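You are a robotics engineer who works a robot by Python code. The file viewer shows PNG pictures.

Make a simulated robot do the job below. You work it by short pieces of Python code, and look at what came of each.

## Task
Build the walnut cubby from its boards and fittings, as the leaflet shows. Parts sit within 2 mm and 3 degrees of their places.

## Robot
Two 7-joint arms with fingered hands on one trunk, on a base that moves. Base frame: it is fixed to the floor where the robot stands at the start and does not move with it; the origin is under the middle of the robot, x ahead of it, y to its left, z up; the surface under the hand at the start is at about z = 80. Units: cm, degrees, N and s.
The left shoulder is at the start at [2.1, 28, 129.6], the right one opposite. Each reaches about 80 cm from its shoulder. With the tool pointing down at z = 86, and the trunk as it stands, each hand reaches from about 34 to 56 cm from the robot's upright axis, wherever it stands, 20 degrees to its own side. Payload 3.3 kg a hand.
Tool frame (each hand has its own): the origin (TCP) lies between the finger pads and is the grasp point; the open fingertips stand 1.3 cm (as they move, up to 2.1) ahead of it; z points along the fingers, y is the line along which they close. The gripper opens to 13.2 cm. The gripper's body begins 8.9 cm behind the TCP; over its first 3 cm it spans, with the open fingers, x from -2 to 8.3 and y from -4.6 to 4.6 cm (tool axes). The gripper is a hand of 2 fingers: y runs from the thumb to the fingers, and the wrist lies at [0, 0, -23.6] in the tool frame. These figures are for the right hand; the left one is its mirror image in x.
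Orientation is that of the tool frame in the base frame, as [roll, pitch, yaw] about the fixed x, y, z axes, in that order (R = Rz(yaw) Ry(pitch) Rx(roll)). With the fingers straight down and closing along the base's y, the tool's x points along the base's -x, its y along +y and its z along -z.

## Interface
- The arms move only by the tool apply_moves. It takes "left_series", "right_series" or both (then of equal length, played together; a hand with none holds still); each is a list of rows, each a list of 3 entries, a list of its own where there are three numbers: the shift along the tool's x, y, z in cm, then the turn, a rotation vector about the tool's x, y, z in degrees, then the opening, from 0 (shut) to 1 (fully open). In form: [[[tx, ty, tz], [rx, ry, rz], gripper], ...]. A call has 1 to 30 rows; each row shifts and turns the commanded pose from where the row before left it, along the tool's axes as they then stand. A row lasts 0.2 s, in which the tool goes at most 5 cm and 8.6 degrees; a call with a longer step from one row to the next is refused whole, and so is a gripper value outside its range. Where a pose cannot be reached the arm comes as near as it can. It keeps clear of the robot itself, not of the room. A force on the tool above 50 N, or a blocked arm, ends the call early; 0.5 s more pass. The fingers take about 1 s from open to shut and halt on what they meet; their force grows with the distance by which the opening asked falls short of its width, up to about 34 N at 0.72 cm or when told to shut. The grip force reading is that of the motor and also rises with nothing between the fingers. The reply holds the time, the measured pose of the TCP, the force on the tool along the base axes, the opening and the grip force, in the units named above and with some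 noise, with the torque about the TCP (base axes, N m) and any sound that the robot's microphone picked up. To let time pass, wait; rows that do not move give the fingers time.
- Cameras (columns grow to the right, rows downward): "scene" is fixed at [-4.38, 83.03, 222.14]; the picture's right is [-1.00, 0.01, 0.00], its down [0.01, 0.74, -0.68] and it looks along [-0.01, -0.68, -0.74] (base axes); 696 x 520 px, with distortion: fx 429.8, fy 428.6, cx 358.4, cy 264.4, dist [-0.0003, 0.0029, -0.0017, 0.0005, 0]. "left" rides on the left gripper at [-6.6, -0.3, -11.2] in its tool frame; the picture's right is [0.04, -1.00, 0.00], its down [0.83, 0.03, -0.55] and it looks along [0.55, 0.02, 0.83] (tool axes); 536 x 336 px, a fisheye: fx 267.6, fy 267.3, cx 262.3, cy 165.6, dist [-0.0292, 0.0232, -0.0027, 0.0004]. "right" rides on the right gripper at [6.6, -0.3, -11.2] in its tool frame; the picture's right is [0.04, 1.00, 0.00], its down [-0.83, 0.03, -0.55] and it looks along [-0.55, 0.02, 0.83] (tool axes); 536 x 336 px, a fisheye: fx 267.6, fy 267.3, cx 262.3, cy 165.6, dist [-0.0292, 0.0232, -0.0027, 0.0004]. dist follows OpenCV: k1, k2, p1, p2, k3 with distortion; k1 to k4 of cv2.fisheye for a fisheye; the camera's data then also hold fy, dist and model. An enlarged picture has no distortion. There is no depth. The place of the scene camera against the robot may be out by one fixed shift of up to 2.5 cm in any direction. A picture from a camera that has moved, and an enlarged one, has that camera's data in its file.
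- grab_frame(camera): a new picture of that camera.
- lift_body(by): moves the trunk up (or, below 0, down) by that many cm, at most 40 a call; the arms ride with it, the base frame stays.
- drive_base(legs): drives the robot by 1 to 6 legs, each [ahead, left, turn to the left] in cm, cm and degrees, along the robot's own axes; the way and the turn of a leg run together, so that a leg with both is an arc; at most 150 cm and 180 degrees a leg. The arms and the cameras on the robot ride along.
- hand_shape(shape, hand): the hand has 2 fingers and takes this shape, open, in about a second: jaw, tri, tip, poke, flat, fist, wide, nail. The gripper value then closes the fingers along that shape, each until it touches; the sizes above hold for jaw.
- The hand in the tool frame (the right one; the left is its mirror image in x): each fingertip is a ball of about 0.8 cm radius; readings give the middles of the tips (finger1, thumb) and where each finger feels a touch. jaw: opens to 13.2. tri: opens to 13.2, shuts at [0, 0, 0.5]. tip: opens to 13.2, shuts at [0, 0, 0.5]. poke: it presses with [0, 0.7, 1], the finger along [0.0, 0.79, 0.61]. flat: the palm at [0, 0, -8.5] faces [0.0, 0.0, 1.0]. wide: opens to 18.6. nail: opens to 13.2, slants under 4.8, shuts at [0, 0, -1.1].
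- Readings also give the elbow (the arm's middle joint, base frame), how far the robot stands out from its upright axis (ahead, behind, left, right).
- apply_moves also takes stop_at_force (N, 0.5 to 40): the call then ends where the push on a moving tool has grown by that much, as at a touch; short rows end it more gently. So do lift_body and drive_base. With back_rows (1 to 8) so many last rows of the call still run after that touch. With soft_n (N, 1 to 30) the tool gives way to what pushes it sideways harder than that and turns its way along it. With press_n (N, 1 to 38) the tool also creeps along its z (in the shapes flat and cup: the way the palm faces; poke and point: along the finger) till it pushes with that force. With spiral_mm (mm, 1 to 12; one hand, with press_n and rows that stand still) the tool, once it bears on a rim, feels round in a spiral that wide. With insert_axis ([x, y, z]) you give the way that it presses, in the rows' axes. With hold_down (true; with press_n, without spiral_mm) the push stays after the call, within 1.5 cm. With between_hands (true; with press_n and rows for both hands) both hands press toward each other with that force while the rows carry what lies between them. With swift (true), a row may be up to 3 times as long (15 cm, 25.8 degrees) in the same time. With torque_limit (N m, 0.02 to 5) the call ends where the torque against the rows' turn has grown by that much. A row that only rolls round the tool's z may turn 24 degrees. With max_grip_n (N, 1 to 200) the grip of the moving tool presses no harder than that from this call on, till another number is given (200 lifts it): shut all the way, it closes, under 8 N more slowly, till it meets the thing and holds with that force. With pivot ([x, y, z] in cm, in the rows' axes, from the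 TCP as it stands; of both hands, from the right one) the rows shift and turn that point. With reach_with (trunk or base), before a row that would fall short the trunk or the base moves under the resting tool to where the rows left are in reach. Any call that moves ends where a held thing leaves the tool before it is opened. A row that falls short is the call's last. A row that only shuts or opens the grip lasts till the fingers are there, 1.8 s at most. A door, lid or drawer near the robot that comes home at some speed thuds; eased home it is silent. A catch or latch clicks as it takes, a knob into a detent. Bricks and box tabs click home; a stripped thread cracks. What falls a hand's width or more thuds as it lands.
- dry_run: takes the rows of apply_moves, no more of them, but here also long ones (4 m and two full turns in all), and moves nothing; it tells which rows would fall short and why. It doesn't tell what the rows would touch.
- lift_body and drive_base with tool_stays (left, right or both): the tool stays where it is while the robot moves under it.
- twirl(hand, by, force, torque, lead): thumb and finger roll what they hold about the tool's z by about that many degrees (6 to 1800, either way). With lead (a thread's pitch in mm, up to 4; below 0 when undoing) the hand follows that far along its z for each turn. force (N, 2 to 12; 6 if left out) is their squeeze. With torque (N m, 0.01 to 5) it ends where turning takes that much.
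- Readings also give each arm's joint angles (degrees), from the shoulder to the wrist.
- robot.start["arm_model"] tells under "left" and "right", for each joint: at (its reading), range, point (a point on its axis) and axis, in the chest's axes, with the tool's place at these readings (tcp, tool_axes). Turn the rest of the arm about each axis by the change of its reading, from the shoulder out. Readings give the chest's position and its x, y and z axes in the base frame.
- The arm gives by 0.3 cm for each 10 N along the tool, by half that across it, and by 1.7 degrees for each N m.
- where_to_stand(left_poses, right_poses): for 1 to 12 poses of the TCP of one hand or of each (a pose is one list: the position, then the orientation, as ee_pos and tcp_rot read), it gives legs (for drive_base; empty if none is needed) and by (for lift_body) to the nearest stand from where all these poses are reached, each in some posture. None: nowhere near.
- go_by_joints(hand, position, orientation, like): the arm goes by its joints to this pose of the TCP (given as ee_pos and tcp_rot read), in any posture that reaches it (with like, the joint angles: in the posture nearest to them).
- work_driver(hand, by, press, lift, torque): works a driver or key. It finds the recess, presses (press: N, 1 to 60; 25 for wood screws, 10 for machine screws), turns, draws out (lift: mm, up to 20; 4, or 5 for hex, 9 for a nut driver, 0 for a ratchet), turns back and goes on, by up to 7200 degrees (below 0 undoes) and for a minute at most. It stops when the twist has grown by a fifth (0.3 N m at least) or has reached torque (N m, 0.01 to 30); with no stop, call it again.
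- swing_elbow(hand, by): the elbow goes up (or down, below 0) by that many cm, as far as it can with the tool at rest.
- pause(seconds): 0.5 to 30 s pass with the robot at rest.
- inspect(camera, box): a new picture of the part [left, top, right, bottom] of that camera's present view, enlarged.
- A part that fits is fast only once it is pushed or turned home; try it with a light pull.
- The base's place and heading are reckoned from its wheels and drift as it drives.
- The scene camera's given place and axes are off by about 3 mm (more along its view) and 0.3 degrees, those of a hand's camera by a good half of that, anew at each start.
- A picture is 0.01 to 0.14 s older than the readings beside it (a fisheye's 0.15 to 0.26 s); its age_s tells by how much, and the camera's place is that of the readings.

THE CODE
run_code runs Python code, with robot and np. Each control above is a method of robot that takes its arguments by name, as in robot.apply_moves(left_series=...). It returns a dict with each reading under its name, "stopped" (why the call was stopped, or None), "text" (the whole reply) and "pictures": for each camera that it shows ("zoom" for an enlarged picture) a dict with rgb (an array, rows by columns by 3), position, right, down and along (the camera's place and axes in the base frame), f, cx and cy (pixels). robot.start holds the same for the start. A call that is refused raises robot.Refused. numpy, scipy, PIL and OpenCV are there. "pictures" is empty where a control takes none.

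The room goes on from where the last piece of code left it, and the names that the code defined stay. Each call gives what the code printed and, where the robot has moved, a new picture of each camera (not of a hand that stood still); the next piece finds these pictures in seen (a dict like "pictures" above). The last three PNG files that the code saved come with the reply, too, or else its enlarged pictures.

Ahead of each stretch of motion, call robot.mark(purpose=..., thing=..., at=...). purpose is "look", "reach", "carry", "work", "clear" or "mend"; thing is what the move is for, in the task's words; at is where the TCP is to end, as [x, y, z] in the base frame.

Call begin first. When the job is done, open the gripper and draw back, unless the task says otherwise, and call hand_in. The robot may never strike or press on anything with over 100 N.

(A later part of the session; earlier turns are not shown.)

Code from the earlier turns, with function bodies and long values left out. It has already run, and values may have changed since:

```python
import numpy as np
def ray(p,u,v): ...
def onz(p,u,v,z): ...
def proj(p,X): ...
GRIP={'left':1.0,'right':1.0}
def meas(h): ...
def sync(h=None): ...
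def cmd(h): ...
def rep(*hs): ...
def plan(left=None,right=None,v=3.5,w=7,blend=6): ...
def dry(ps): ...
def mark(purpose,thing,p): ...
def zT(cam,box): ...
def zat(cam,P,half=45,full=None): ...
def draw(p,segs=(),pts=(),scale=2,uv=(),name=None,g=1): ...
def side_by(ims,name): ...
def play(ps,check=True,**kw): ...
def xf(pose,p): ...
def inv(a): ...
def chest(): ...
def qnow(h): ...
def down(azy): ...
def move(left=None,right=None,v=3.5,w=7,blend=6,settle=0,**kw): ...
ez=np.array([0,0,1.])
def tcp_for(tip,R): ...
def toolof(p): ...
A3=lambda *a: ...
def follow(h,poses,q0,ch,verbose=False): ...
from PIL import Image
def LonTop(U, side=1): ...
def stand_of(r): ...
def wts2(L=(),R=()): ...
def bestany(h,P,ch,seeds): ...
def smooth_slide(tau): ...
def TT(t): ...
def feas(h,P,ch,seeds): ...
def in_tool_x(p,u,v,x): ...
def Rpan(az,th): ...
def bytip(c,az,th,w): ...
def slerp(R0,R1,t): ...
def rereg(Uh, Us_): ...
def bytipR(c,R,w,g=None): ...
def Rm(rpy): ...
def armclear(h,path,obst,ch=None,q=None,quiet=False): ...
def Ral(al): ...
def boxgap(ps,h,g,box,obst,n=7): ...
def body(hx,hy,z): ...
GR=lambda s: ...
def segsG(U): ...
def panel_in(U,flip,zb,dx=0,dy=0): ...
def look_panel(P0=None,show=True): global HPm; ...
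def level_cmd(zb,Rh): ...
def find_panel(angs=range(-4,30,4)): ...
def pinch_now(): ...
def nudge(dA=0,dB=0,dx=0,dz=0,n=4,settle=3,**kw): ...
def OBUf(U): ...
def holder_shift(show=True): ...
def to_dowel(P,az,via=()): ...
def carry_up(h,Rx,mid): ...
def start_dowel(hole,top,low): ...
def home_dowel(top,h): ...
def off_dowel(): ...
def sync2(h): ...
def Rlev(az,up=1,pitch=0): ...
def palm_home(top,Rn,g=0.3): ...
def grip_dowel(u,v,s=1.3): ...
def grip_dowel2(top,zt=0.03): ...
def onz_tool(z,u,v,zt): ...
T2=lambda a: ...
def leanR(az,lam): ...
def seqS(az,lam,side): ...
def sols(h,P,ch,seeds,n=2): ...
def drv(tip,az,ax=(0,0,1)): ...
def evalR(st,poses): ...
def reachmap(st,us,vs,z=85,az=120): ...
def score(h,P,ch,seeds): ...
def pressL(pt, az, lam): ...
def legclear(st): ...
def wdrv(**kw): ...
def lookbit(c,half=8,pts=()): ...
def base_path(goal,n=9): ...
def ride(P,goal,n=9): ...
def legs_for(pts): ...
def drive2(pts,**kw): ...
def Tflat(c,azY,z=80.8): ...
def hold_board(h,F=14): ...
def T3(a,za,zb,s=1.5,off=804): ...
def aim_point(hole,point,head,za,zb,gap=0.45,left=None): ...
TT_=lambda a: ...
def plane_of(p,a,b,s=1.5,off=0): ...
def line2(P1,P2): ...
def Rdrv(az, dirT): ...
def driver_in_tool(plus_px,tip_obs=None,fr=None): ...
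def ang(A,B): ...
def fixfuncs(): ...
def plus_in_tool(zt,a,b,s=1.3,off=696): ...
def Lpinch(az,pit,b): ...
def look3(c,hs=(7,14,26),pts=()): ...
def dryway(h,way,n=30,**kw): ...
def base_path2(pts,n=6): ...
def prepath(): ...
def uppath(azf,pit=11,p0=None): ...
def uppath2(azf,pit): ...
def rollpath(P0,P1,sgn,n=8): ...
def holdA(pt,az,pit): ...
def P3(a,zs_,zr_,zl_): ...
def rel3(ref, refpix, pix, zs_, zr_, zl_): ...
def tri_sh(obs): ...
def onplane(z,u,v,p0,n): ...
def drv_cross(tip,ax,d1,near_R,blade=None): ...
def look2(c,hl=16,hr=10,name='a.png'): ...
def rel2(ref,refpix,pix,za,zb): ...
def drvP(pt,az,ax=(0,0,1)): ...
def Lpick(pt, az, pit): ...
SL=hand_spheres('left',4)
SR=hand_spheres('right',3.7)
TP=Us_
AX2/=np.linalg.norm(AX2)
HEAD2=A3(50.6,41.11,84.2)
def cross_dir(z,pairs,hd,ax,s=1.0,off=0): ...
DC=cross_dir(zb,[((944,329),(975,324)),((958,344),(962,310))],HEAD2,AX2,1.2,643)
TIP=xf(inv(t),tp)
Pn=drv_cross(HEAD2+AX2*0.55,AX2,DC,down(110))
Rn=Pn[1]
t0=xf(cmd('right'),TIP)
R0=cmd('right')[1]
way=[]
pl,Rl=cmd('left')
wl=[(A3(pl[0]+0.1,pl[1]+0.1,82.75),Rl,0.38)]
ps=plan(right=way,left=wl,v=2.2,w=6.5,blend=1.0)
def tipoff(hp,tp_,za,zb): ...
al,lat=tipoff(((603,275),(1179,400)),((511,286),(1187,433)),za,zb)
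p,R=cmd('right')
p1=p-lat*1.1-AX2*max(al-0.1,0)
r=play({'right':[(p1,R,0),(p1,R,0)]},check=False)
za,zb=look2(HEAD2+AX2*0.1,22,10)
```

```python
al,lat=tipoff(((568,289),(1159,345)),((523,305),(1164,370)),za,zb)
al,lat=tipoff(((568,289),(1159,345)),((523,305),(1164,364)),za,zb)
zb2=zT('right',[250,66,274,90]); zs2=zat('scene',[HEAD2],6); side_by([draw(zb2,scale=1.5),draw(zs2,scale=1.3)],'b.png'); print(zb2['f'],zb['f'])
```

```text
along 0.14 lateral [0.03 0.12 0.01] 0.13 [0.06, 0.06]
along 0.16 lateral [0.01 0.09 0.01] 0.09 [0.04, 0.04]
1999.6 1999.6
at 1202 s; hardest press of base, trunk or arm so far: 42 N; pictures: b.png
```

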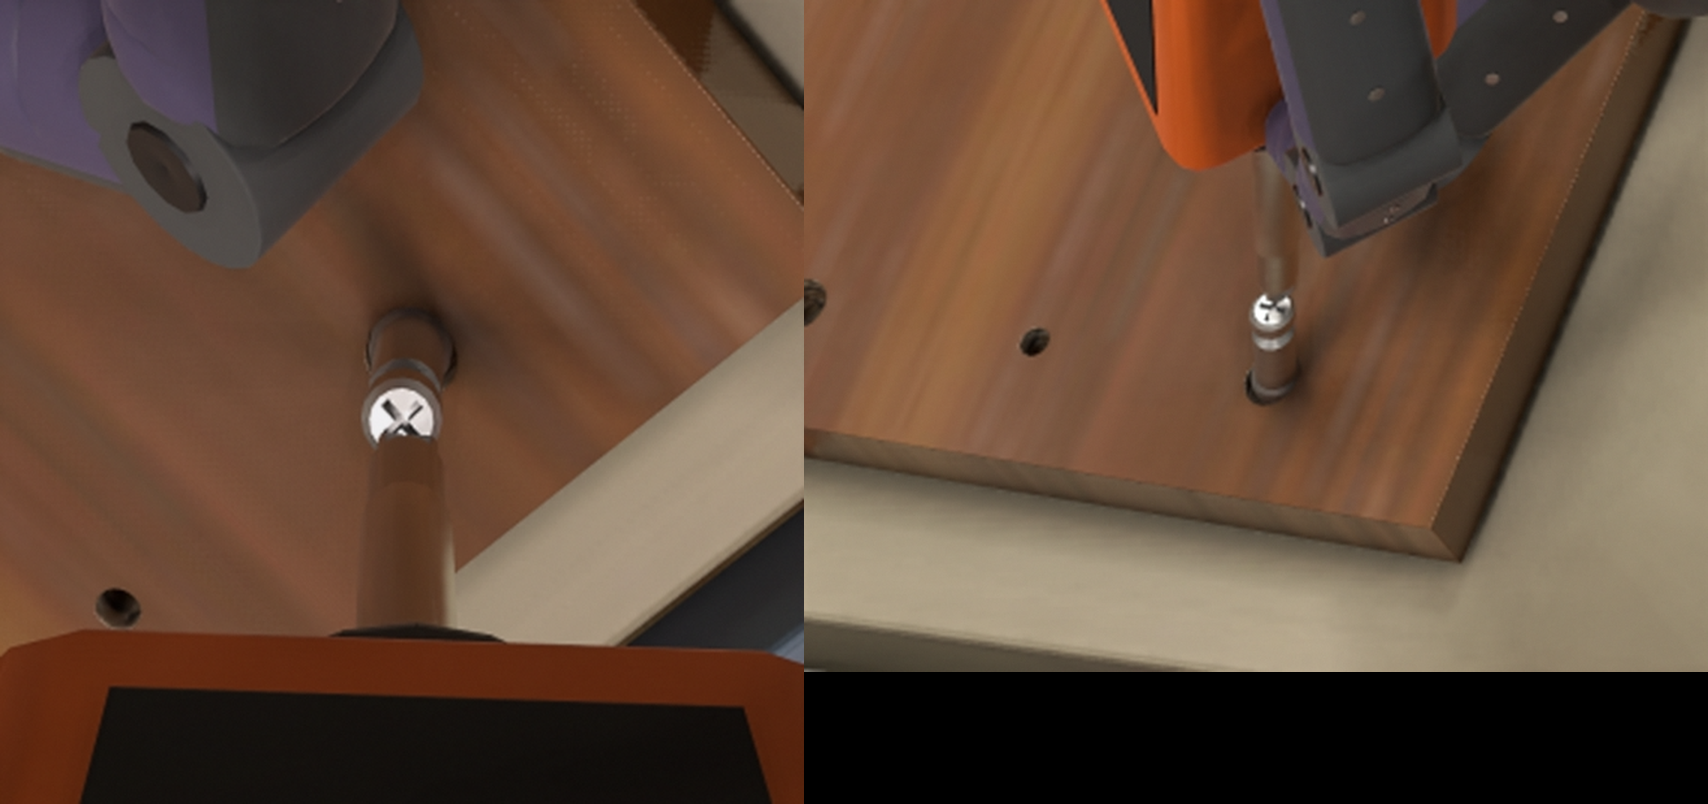

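```python
def crop(z,c,h,s):
    im=Image.fromarray(z['rgb']).crop((int(c[0]-h),int(c[1]-h),int(c[0]+h),int(c[1]+h))); return im.resize((int(2*h*s),int(2*h*s)),Image.BICUBIC)
side_by([crop(zb2,(402/1.5,432/1.5),40,8),crop(zs2,((1275-804)/1.3,305/1.3),40,8),crop(za,(545/1.5,295/1.5),80,4)],'b.png')
a_=zs2['position']-HEAD2; a_/=np.linalg.norm(a_); print(np.degrees(np.arccos(a_@AX2)),a_-AX2*(a_@AX2),zs2['f']/np.linalg.norm(zs2['position']-HEAD2))
a_=za['position']-HEAD2; print(za['f']/np.linalg.norm(a_)); a_/=np.linalg.norm(a_); print(np.degrees(np.arccos(a_@AX2)),a_-AX2*(a_@AX2))
```

```text
20.01623938027218 [-0.15  0.3  -0.03] 42.072066312817334
101.4776276877974
41.304840242351176 [ 0.02 -0.66 -0.02]
at 1202 s; hardest press of base, trunk or arm so far: 42 N; pictures: b.png
```

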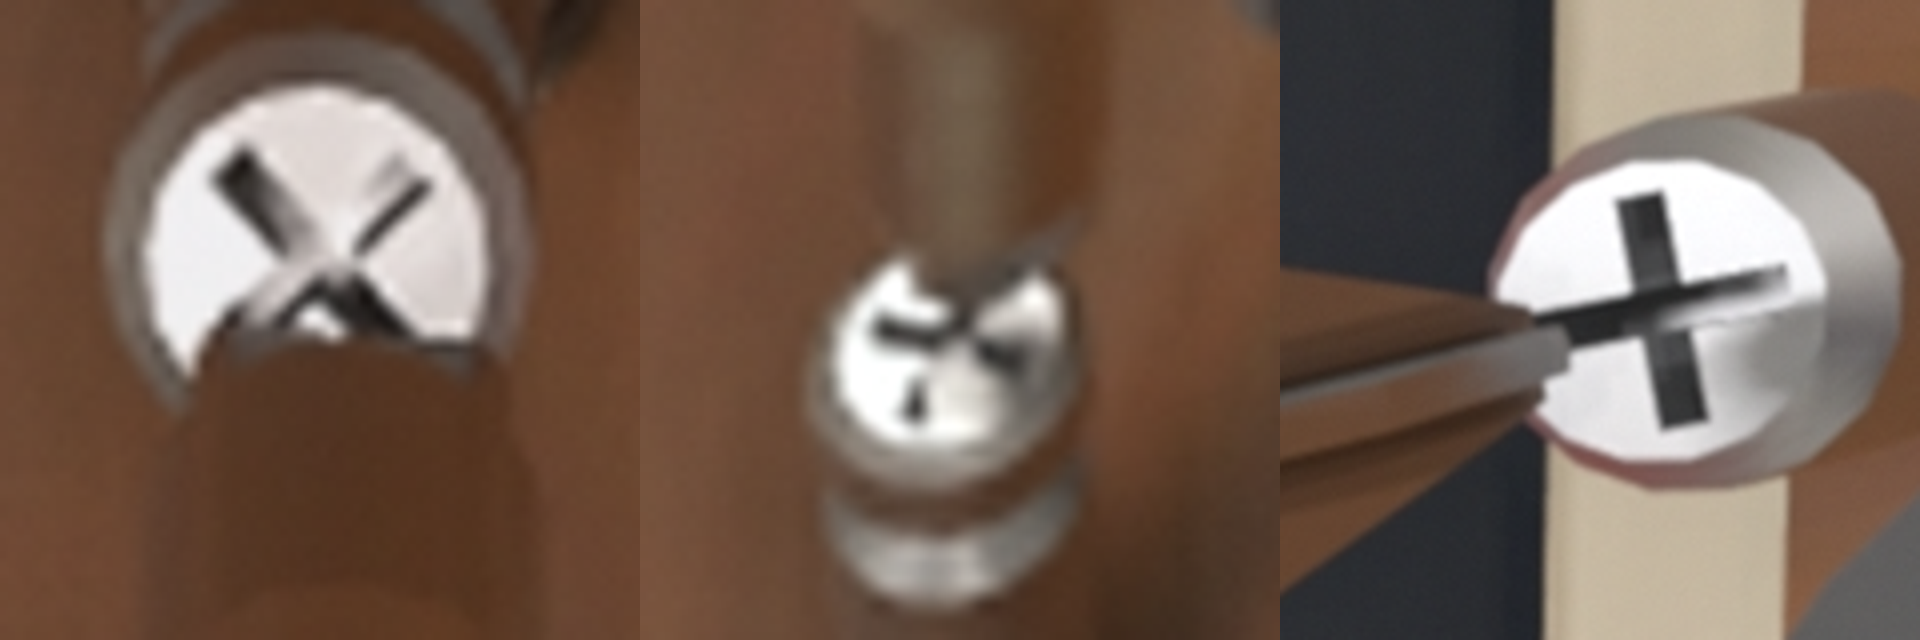

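```python
p,R=cmd('right'); pm0=meas('right')[0]
mark('reach','cam bolt',p-AX2*0.5)
r=move(right=[(p-AX2*0.95+A3(0.04,-0.03,0),R,0)],v=0.1,stop_at_force=4); rep('right'); print((meas('right')[0]-pm0)@AX2)
za,zb=look2(HEAD2+AX2*0.1,22,10)
```

```text
>> hardest press of base, trunk or arm so far: 42 N
>> stopped in row 10 (right hand): the force on the tool changed by as much as was asked; the commanded pose now lies on the row's line, as far along as the tool got
R p [47.14 39.8  96.3 ] z [0.267, 0.041, -0.963] y [-0.652, 0.744, -0.149] | lag [0. 0. 0.] [0. 0. 0.] | F [-0.5  0.2 -2. ] M [ 0.01 -0.01  0.01] open 3.64 grip 34.3 q [ 115   -9 -118   83  -71   14   92]
t 1204.0 stand [  9.78  15.23  44.22 122.44] stopped stopped in row 10 (right hand): the force on the tool changed by as much as was asked; the commanded pose now lies on the row's line, as far along as the tool got
-0.49787945538360107
at 1204 s; hardest press of base, trunk or arm so far: 42 N; pictures: scene, right, a.png
```

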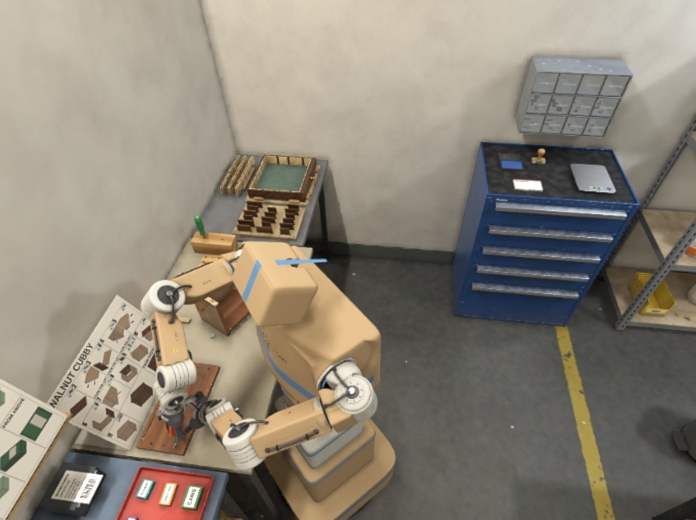

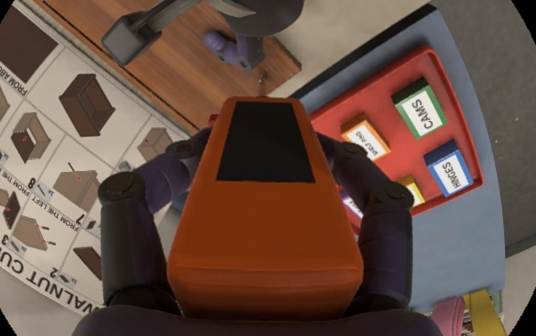

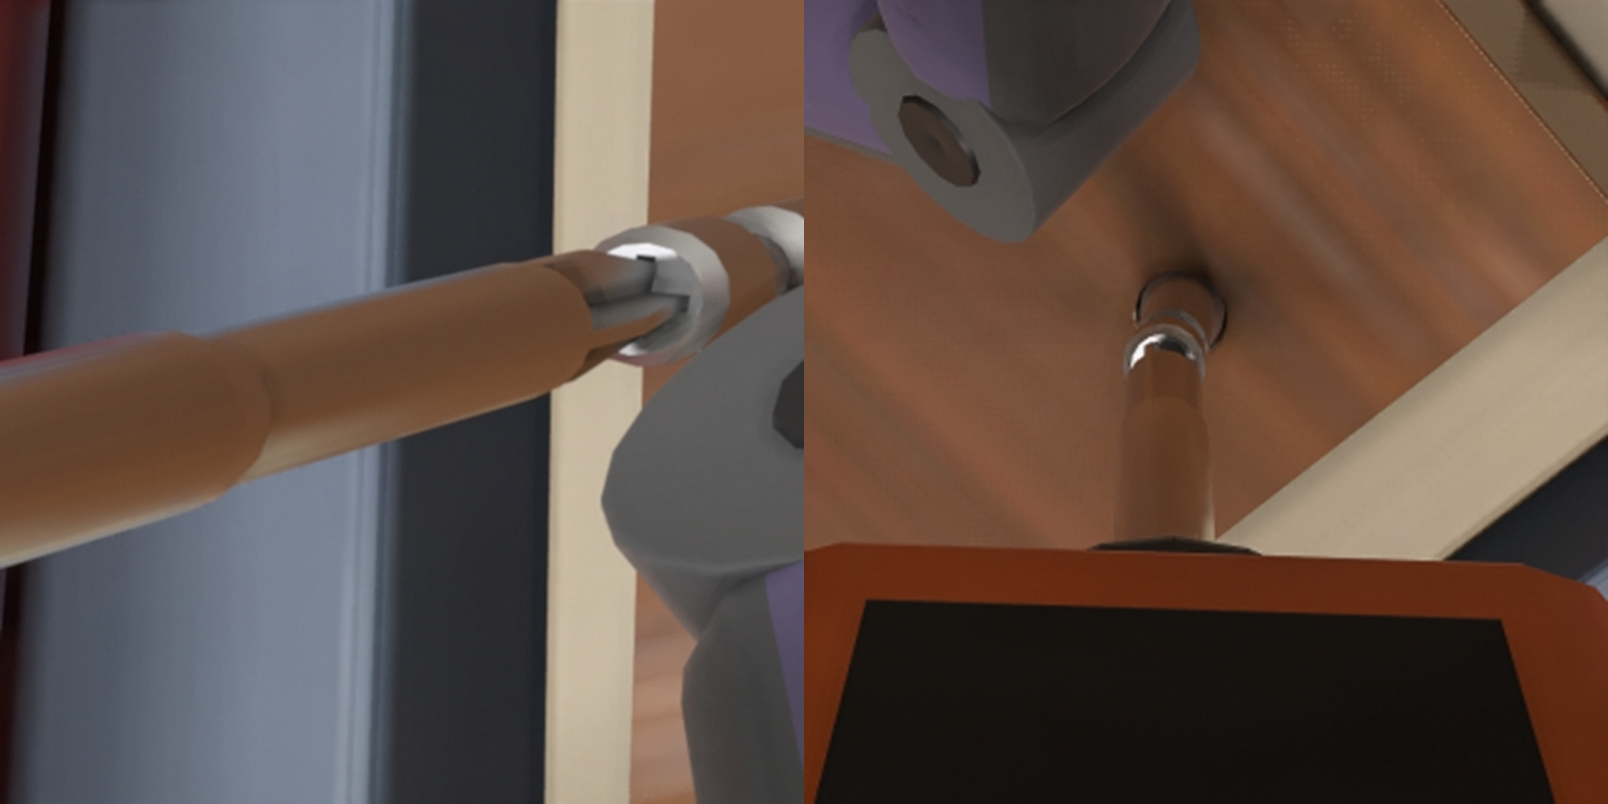

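```python
p,R=cmd('right'); up=ez-AX2*(AX2@ez); up/=np.linalg.norm(up)
PT=TIP+A3(-0.08,0.02,3.58)
mark('carry','cam bolt',p+AX2*1.7)
r=move(right=[(p+AX2*0.5+up*0.05,R,0),(p+AX2*1.8+up*0.25,R,0)],v=0.25,blend=0.3); rep('right')
za,zb=look2(HEAD2-AX2*0.1,46,16,'b.png')
```

```text
>> hardest press of base, trunk or arm so far: 42 N
R p [46.89 39.95 98.04] z [0.267, 0.041, -0.963] y [-0.652, 0.744, -0.149] | lag [ 0.    0.19 -0.06] [ 0. -0. -0.] | F [ 0.3  0.7 -3.8] M [-0.04 -0.   -0.01] open 3.64 grip 33.5 q [ 117   -9 -116   84  -72   16   91]
t 1206.4 stand [  9.78  15.23  44.22 122.44] stopped None
at 1206 s; hardest press of base, trunk or arm so far: 42 N; pictures: scene, right, b.png
```

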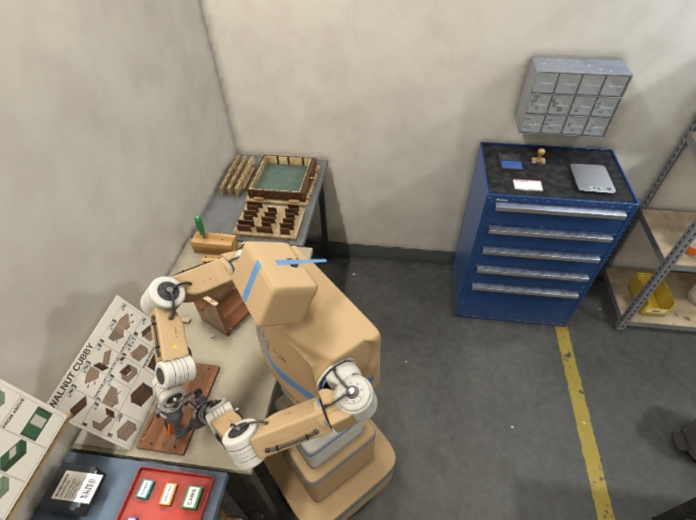

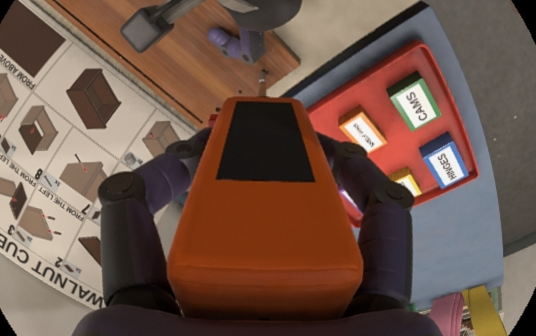

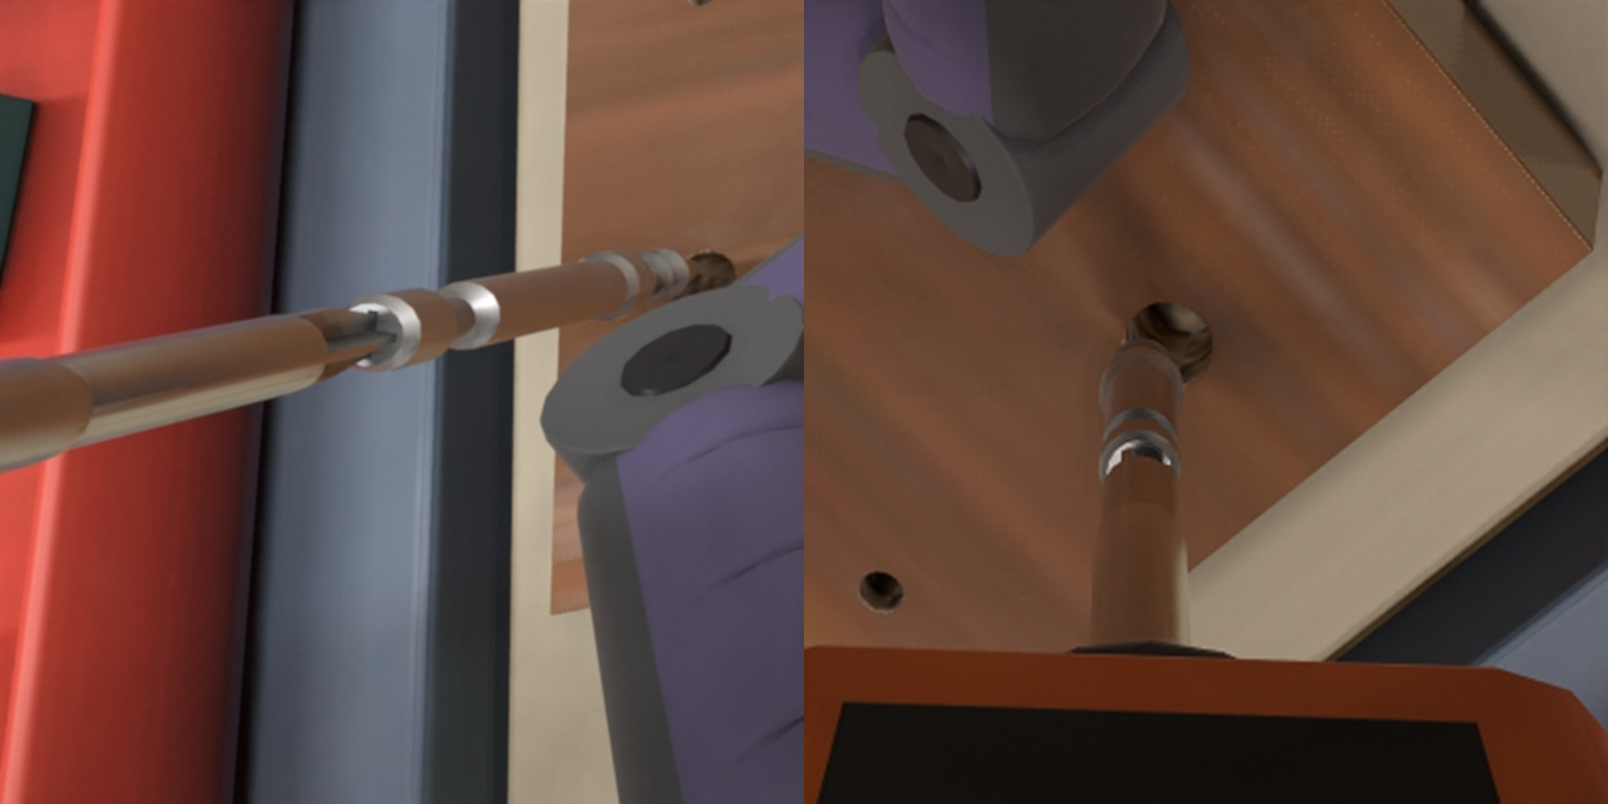

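```python
farR=A3(55.3,41.05,81.55)
Pn=drvP(farR+ez*0.6,135); t0=xf(cmd('right'),PT); R0=cmd('right')[1]; way=[]
for s_ in (0.25,0.5,0.75,1.0):
    R_=slerp(R0,Pn[1],s_); tp=t0*(1-s_)+(farR+ez*0.6)*s_+ez*0.7*np.sin(np.pi*s_); way.append((tp-R_@PT,R_))
print(t0,follow('right',way,qnow('right'),chest()))
mark('carry','cam bolt',Pn[0])
r=move(right=way,v=1.4,w=3.5,blend=1.0,settle=1); rep()
def look3b(c,hs=(6,14,30)):
    zs_=zat('scene',[c],hs[0]); zr_=zat('right',[c],hs[1]); zl_=zat('left',[c],hs[2])
    side_by([draw(zs_,scale=1.0),draw(zr_,scale=1.2),draw(zl_,scale=1.2)],'a.png'); return zs_,zr_,zl_
zs_,zr_,zl_=look3b(farR+ez*2,(6,14,40))
```

```text
[51.53 40.77 82.1 ] (array([ 0. , 11.8,  9.6]), array([ 109.78,  -10.91, -135.23,   41.03,  -71.11,   49.05,   51.4 ]))
>> hardest press of base, trunk or arm so far: 42 N
L p [51.47 30.97 82.08] z [0.73, -0.157, -0.665] y [0.209, 0.978, -0.001] | lag [0.16 0.03 0.4 ] [-0.   0.   0.2] | F [-0.7 -0.4  2.3] M [-0.08  0.01  0.  ] open 5.06 grip 0.2 q [  79  -16 -129   73  -10  -28 -155]
R p [55.3  41.27 98.76] z [-0.01, -0.02, -1.0] y [-0.704, 0.71, -0.007] | lag [-0.01  0.21 -0.07] [ 0.  -0.1 -0.3] | F [ 0.2 -0.4 -2.9] M [ 0.02 -0.01  0.02] open 3.64 grip 34.0 q [ 112  -11 -136   45  -68   49   56]
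t 1209.4 stand [  9.78  15.23  44.22 122.57] stopped None
at 1209 s; hardest press of base, trunk or arm so far: 42 N; pictures: scene, right, a.png
```

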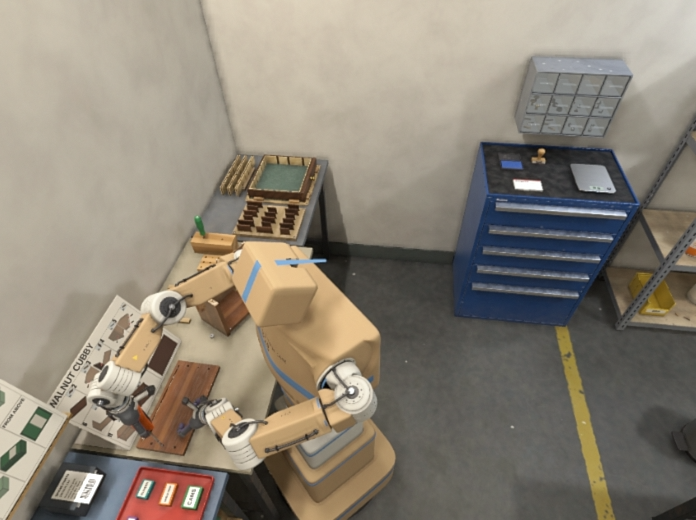

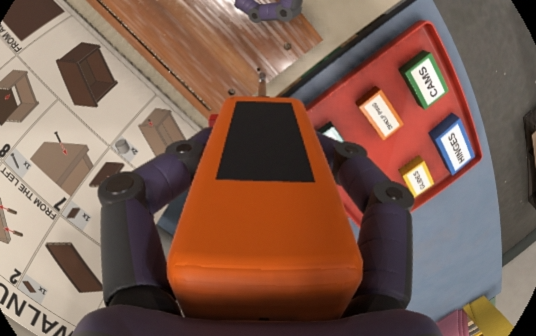

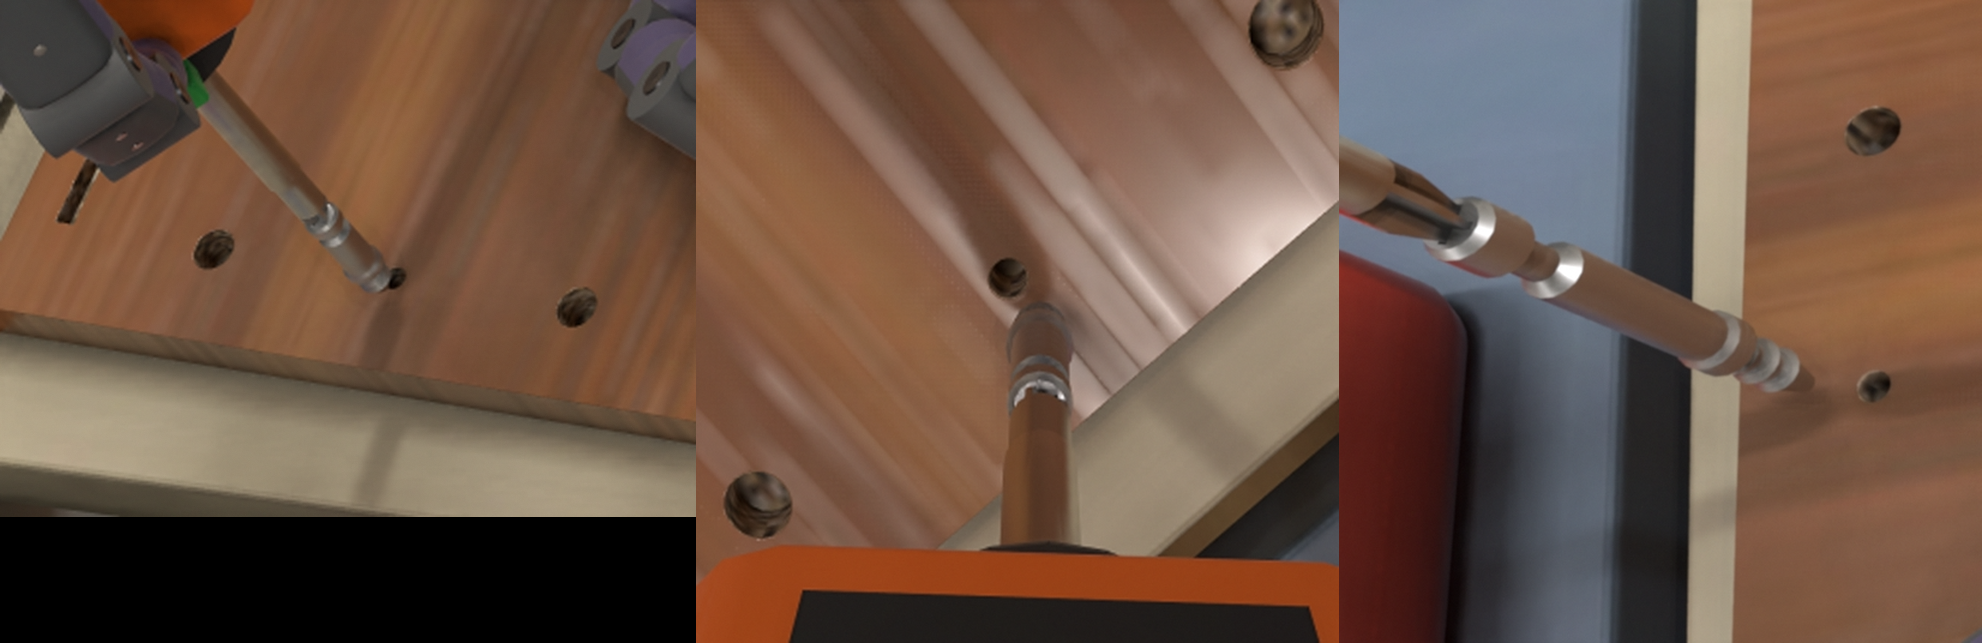

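```python
fp=((395,279),(1008,278),(1873,386))
ring,e1=rel3(farR,fp,((376,279),(1040,324),(1779,369)),zs_,zr_,zl_); hf,e2=rel3(farR,fp,((324,219),(1041,397),(1459,226)),zs_,zr_,zl_)
axb=(ring-hf)/np.linalg.norm(ring-hf); pt=hf+axb*3.86; print(ring-farR,e1,hf-farR,e2,axb,np.linalg.norm(ring-hf),'point',pt-farR)
print('R sees pilot at',onz(zr_,(1008-696)/1.2,278/1.2,81.55)); t=toolof(zr_); fR=onz(zr_,(1008-696)/1.2,278/1.2,81.55)
print('head in tool',xf(inv(t),hf-farR+fR),'point',xf(inv(t),pt-farR+fR))
```

```text
[-0.1   0.4   1.02] [0.04, 0.06, 0.02] [-0.16  0.38  4.38] [0.06, 0.04, 0.04] [ 0.02  0.   -1.  ] 3.3527926947790063 point [-0.09  0.4   0.52]
R sees pilot at [55.33 40.89 81.55]
head in tool [-0.1   0.05 12.9 ] point [-0.24  0.04 16.76]
at 1209 s; hardest press of base, trunk or arm so far: 42 N; pictures: none, as the robot has not moved
```

```python
p,R=cmd('right'); p1=p-(pt-farR)+ez*0.2; sync('left'); pl,Rl=cmd('left')
mark('carry','cam bolt',p1)
r=play({'right':[(p+(p1-p)*A3(0.8,0.8,0.4),R,0),(p1,R,0),(p1,R,0)],'left':[(pl-ez*d_,Rl,GRIP['left']) for d_ in(0.2,0.45,0.45)]},check=False); rep()
zs_,zr_,zl_=look3b(farR+ez*1,(6,12,24))
```

```text
>> hardest press of base, trunk or arm so far: 42 N
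L p [51.42 30.85 81.83] z [0.731, -0.161, -0.663] y [0.21, 0.978, -0.006] | lag [-0.06 -0.12  0.2 ] [-0.3 -0.1 -0.1] | F [-0.8  0.6 10.7] M [-0.1   0.05 -0.02] open 4.98 grip 0.0 q [  79  -16 -129   73  -10  -27 -155]
R p [55.26 40.84 98.58] z [-0.01, -0.02, -1.0] y [-0.704, 0.71, -0.007] | lag [-0.14  0.18  0.06] [ 0.  -0.1 -0.3] | F [-0.   1.1 -3. ] M [ 0.01  0.01 -0.02] open 3.64 grip 34.4 q [ 111   -9 -134   47  -68   47   56]
t 1210.2 stand [  9.78  15.23  44.22 122.66] stopped None
at 1210 s; hardest press of base, trunk or arm so far: 42 N; pictures: scene, right, a.png
```

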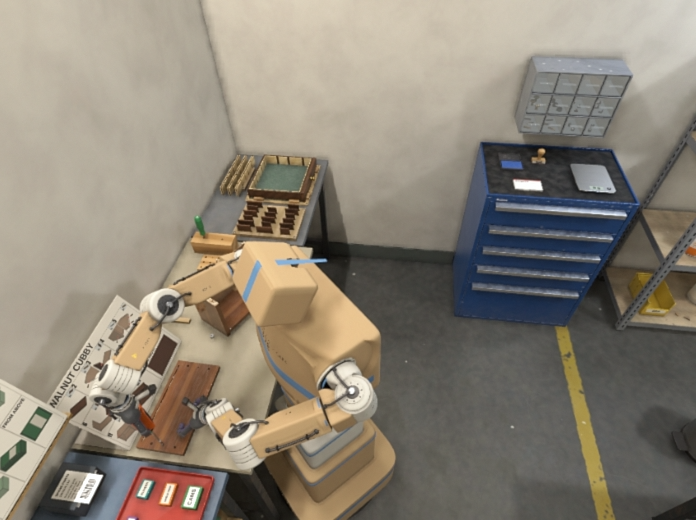

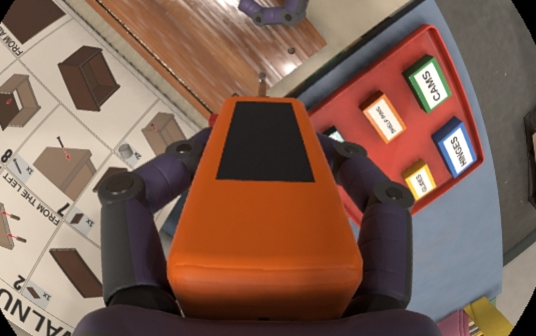

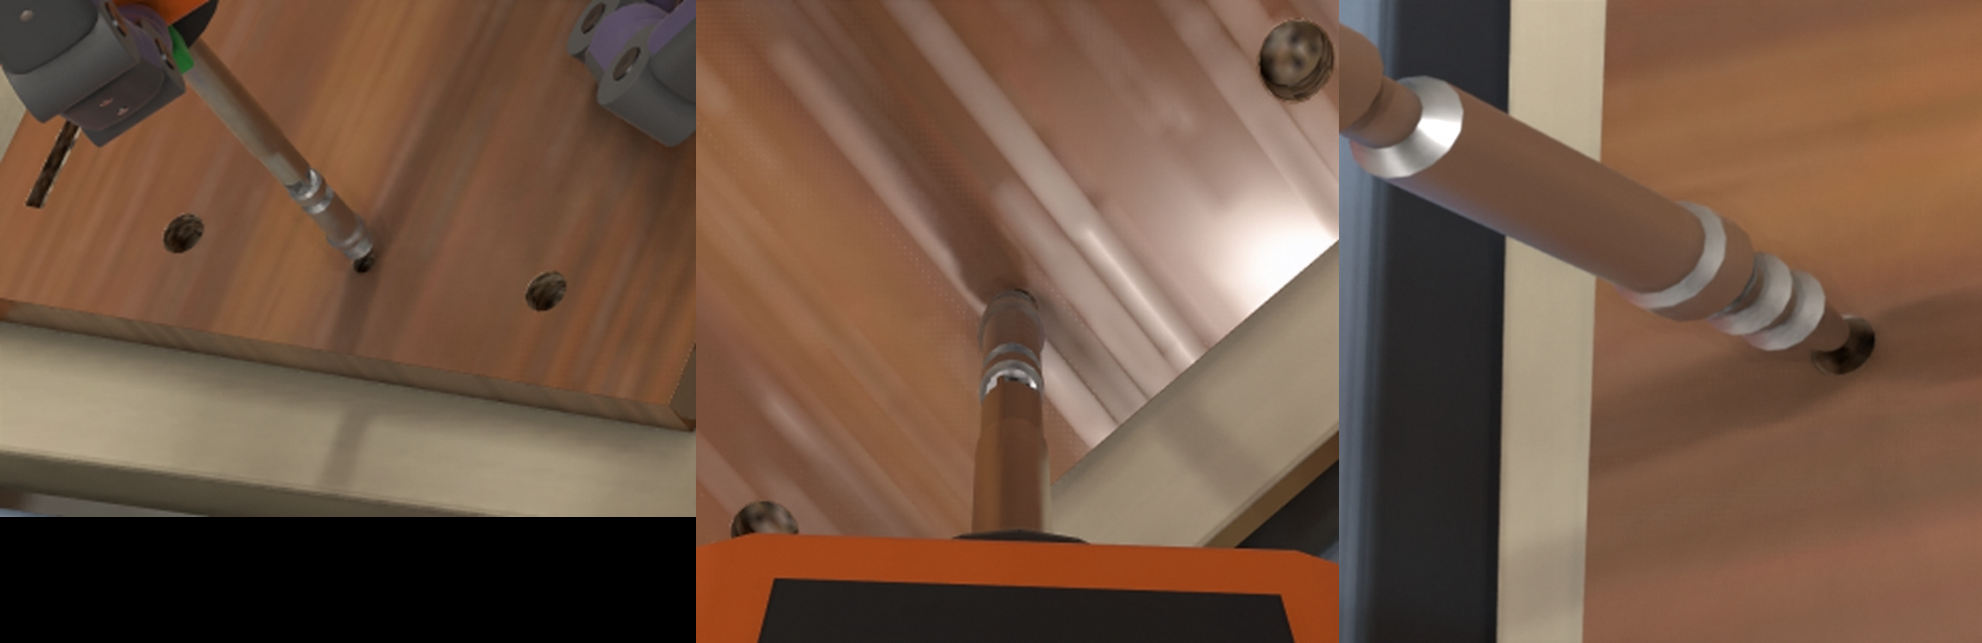

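```python
fp=((364,262),(1017,309),(1843,345))
ring,e1=rel3(farR,fp,((356,246),(1012,314),(1786,310)),zs_,zr_,zl_); print(ring-farR,e1)
d=ring-farR+A3(0.01,0,-0.5); print('point',d)
p,R=cmd('right'); pm0=meas('right')[0]; lat=A3(d[0],d[1],0)
mark('work','cam bolt',p-ez*0.7)
r=move(right=[(p-lat-ez*0.1,R,0),(p-lat-ez*1.0,R,0)],v=0.1,blend=0.05,stop_at_force=3); rep('right'); print(meas('right')[0]-pm0)
zs_,zr_,zl_=look3b(farR+ez*1.5,(6,12,36))
```

```text
[-0.02 -0.1   0.63] [0.01, 0.0, 0.01]
point [-0.01 -0.1   0.13]
>> hardest press of base, trunk or arm so far: 42 N
>> stopped in row 7 (right hand): the force on the tool changed by as much as was asked; the commanded pose now lies on the row's line, as far along as the tool got
R p [55.56 41.   98.15] z [-0.01, -0.02, -1.0] y [-0.706, 0.708, -0.007] | lag [0. 0. 0.] [0. 0. 0.] | F [ 0.2 -1.  -1.7] M [-0.04 -0.02  0.  ] open 3.64 grip 33.9 q [ 111   -9 -134   47  -68   47   56]
t 1212.1 stand [  9.78  15.23  44.22 122.65] stopped stopped in row 7 (right hand): the force on the tool changed by as much as was asked; the commanded pose now lies on the row's line, as far along as the tool got
[ 0.3   0.17 -0.43]
at 1212 s; hardest press of base, trunk or arm so far: 42 N; pictures: scene, a.png
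```

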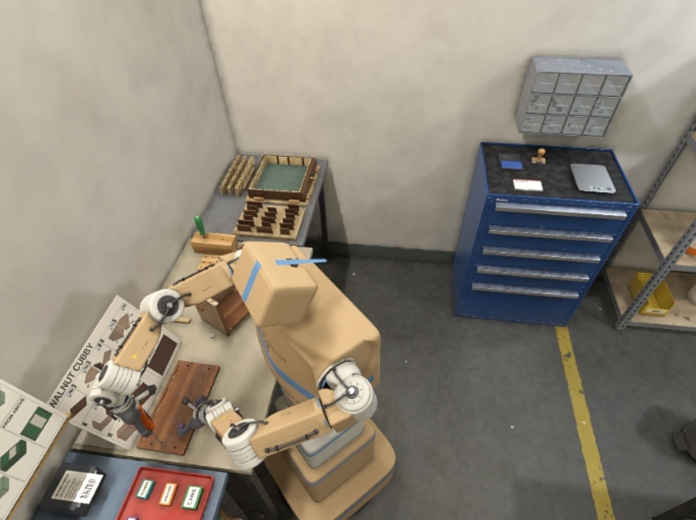

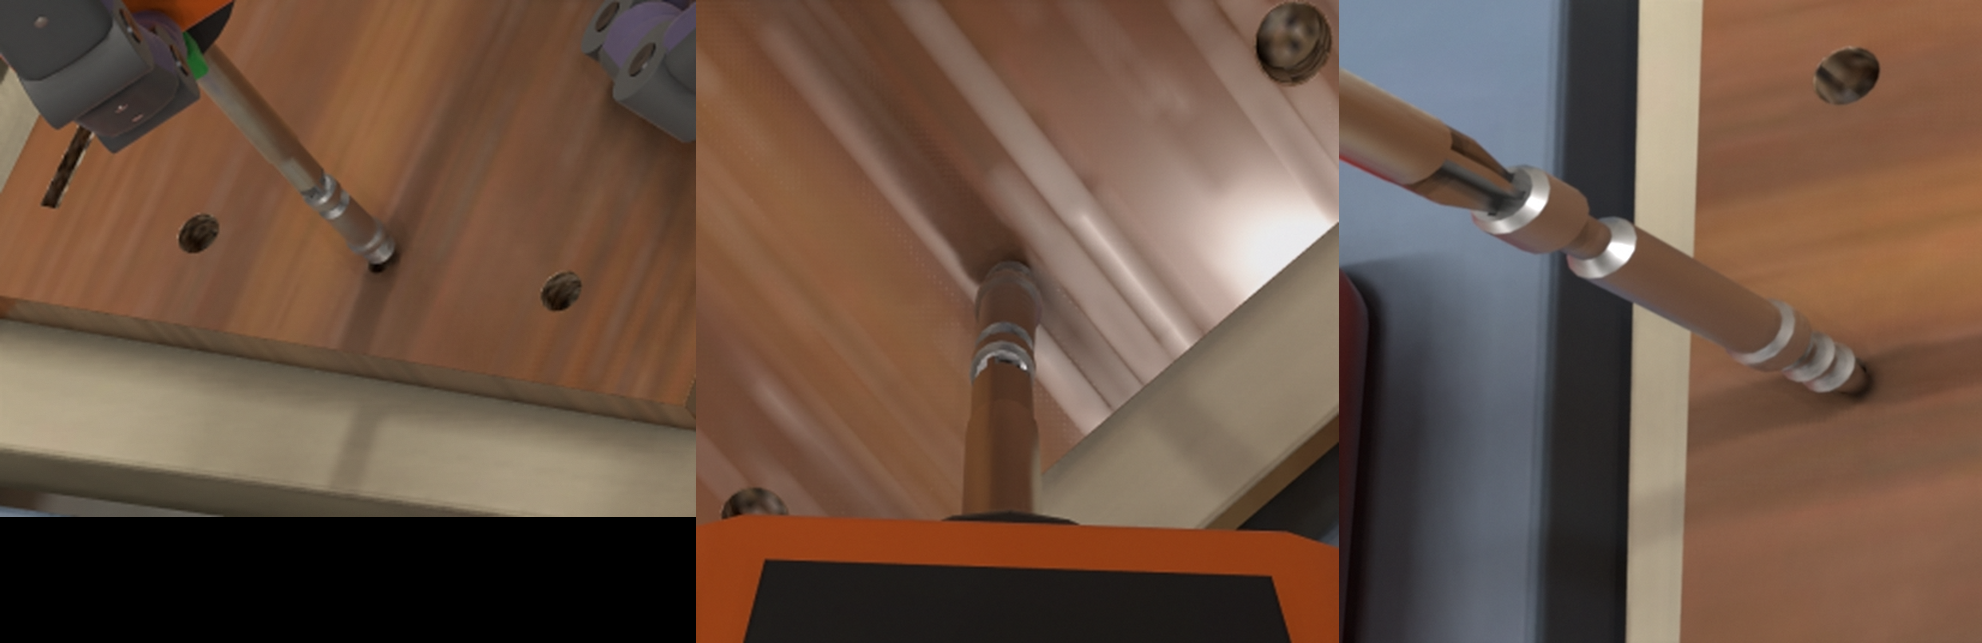

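```python
eY=TP[1][:,1]
def shf(z,u,v,ref):
    o,d=ray(z,u,v); return ref-(o+d*((ref-o)@d))
sS=shf(zs_,379.5,262,farR); sR=shf(zr_,(1294-696)/1.2,43/1.2,farR-eY*4); sL=shf(zl_,(1847-1339)/1.2,75/1.2,farR+eY*4)
print('pilot in L should be at',proj(zl_,farR-sL)*1.2+[1339,0],'in R',proj(zr_,farR-sR)*1.2+[696,0])
def t3(a): return tri_sh(list(zip(P3(a,zs_,zr_,zl_),(sS,sR,sL))))
ring,e1=t3(((381,253),(1010,285),(1829,366))); hf,e2=t3(((319,190),(1003,369),(1508,198))); print(ring-farR,e1,hf-farR,e2,(ring-hf)/np.linalg.norm(ring-hf))
zl2=zat('left',[farR+ez*0.3],12); side_by([draw(zl2,scale=1.5),crop(zs_,(379,255),40,8)],'b.png')
```

```text
pilot in L should be at [[1849.33  370.03]] in R [[1011.59  297.69]]
[-0.14 -0.1   0.37] [0.04, 0.07, 0.04] [-0.05 -0.12  3.8 ] [0.05, 0.08, 0.03] [-0.02  0.   -1.  ]
at 1212 s; hardest press of base, trunk or arm so far: 42 N; pictures: b.png
```

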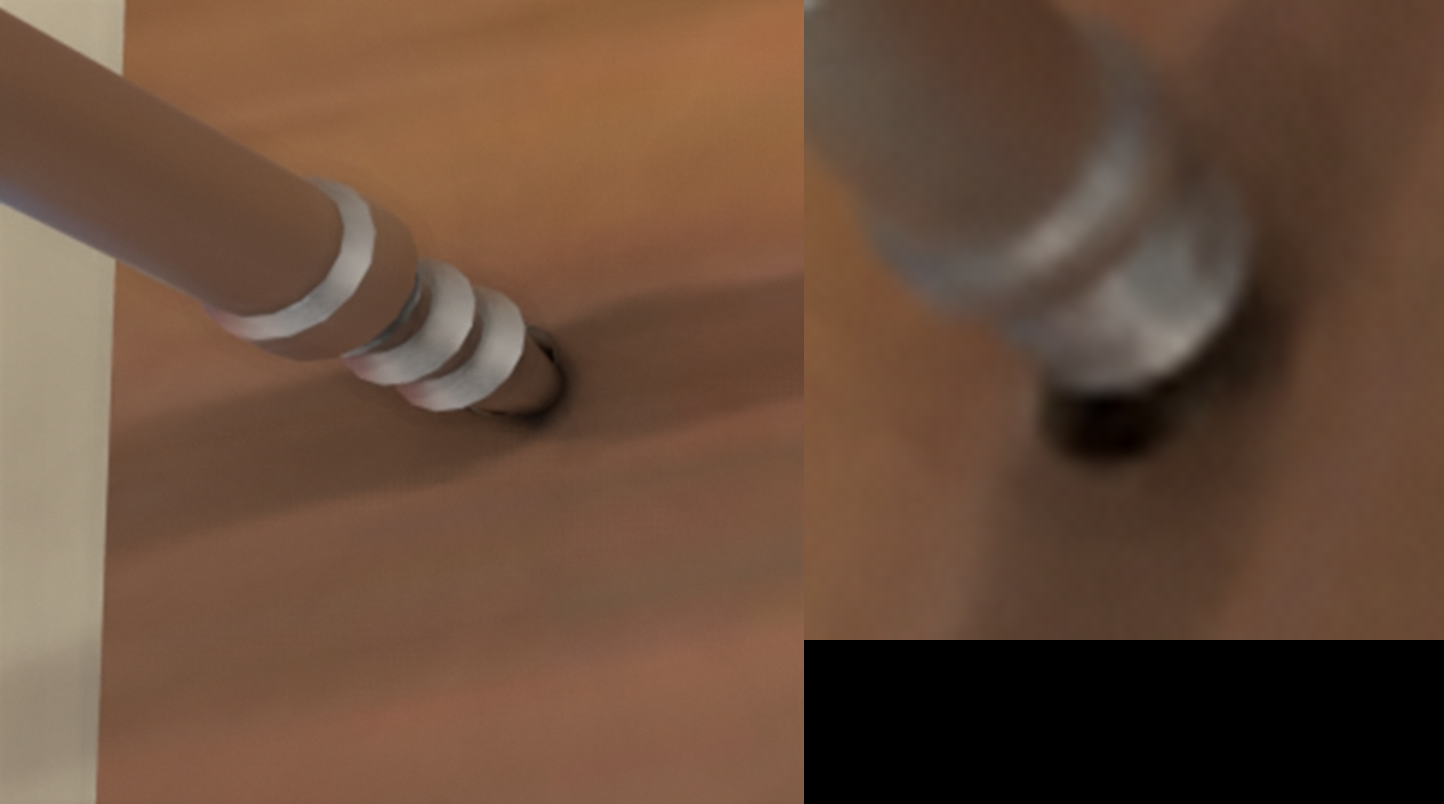

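```python
p,R=cmd('right'); s_=A3(0.1,0.11,0)
r=play({'right':[(p+ez*0.2,R,0),(p+ez*0.2+s_,R,0),(p+ez*0.2+s_,R,0)]},check=False)
zs_,zr_,zl_=look3b(farR+ez*1.5,(6,12,36))
zl2=zat('left',[farR+ez*0.3],12); side_by([draw(zl2,scale=1.5),crop(zs_,(379,255),40,8)],'b.png')
```

```text
>> hardest press of base, trunk or arm so far: 42 N
at 1213 s; hardest press of base, trunk or arm so far: 42 N; pictures: scene, a.png, b.png
```

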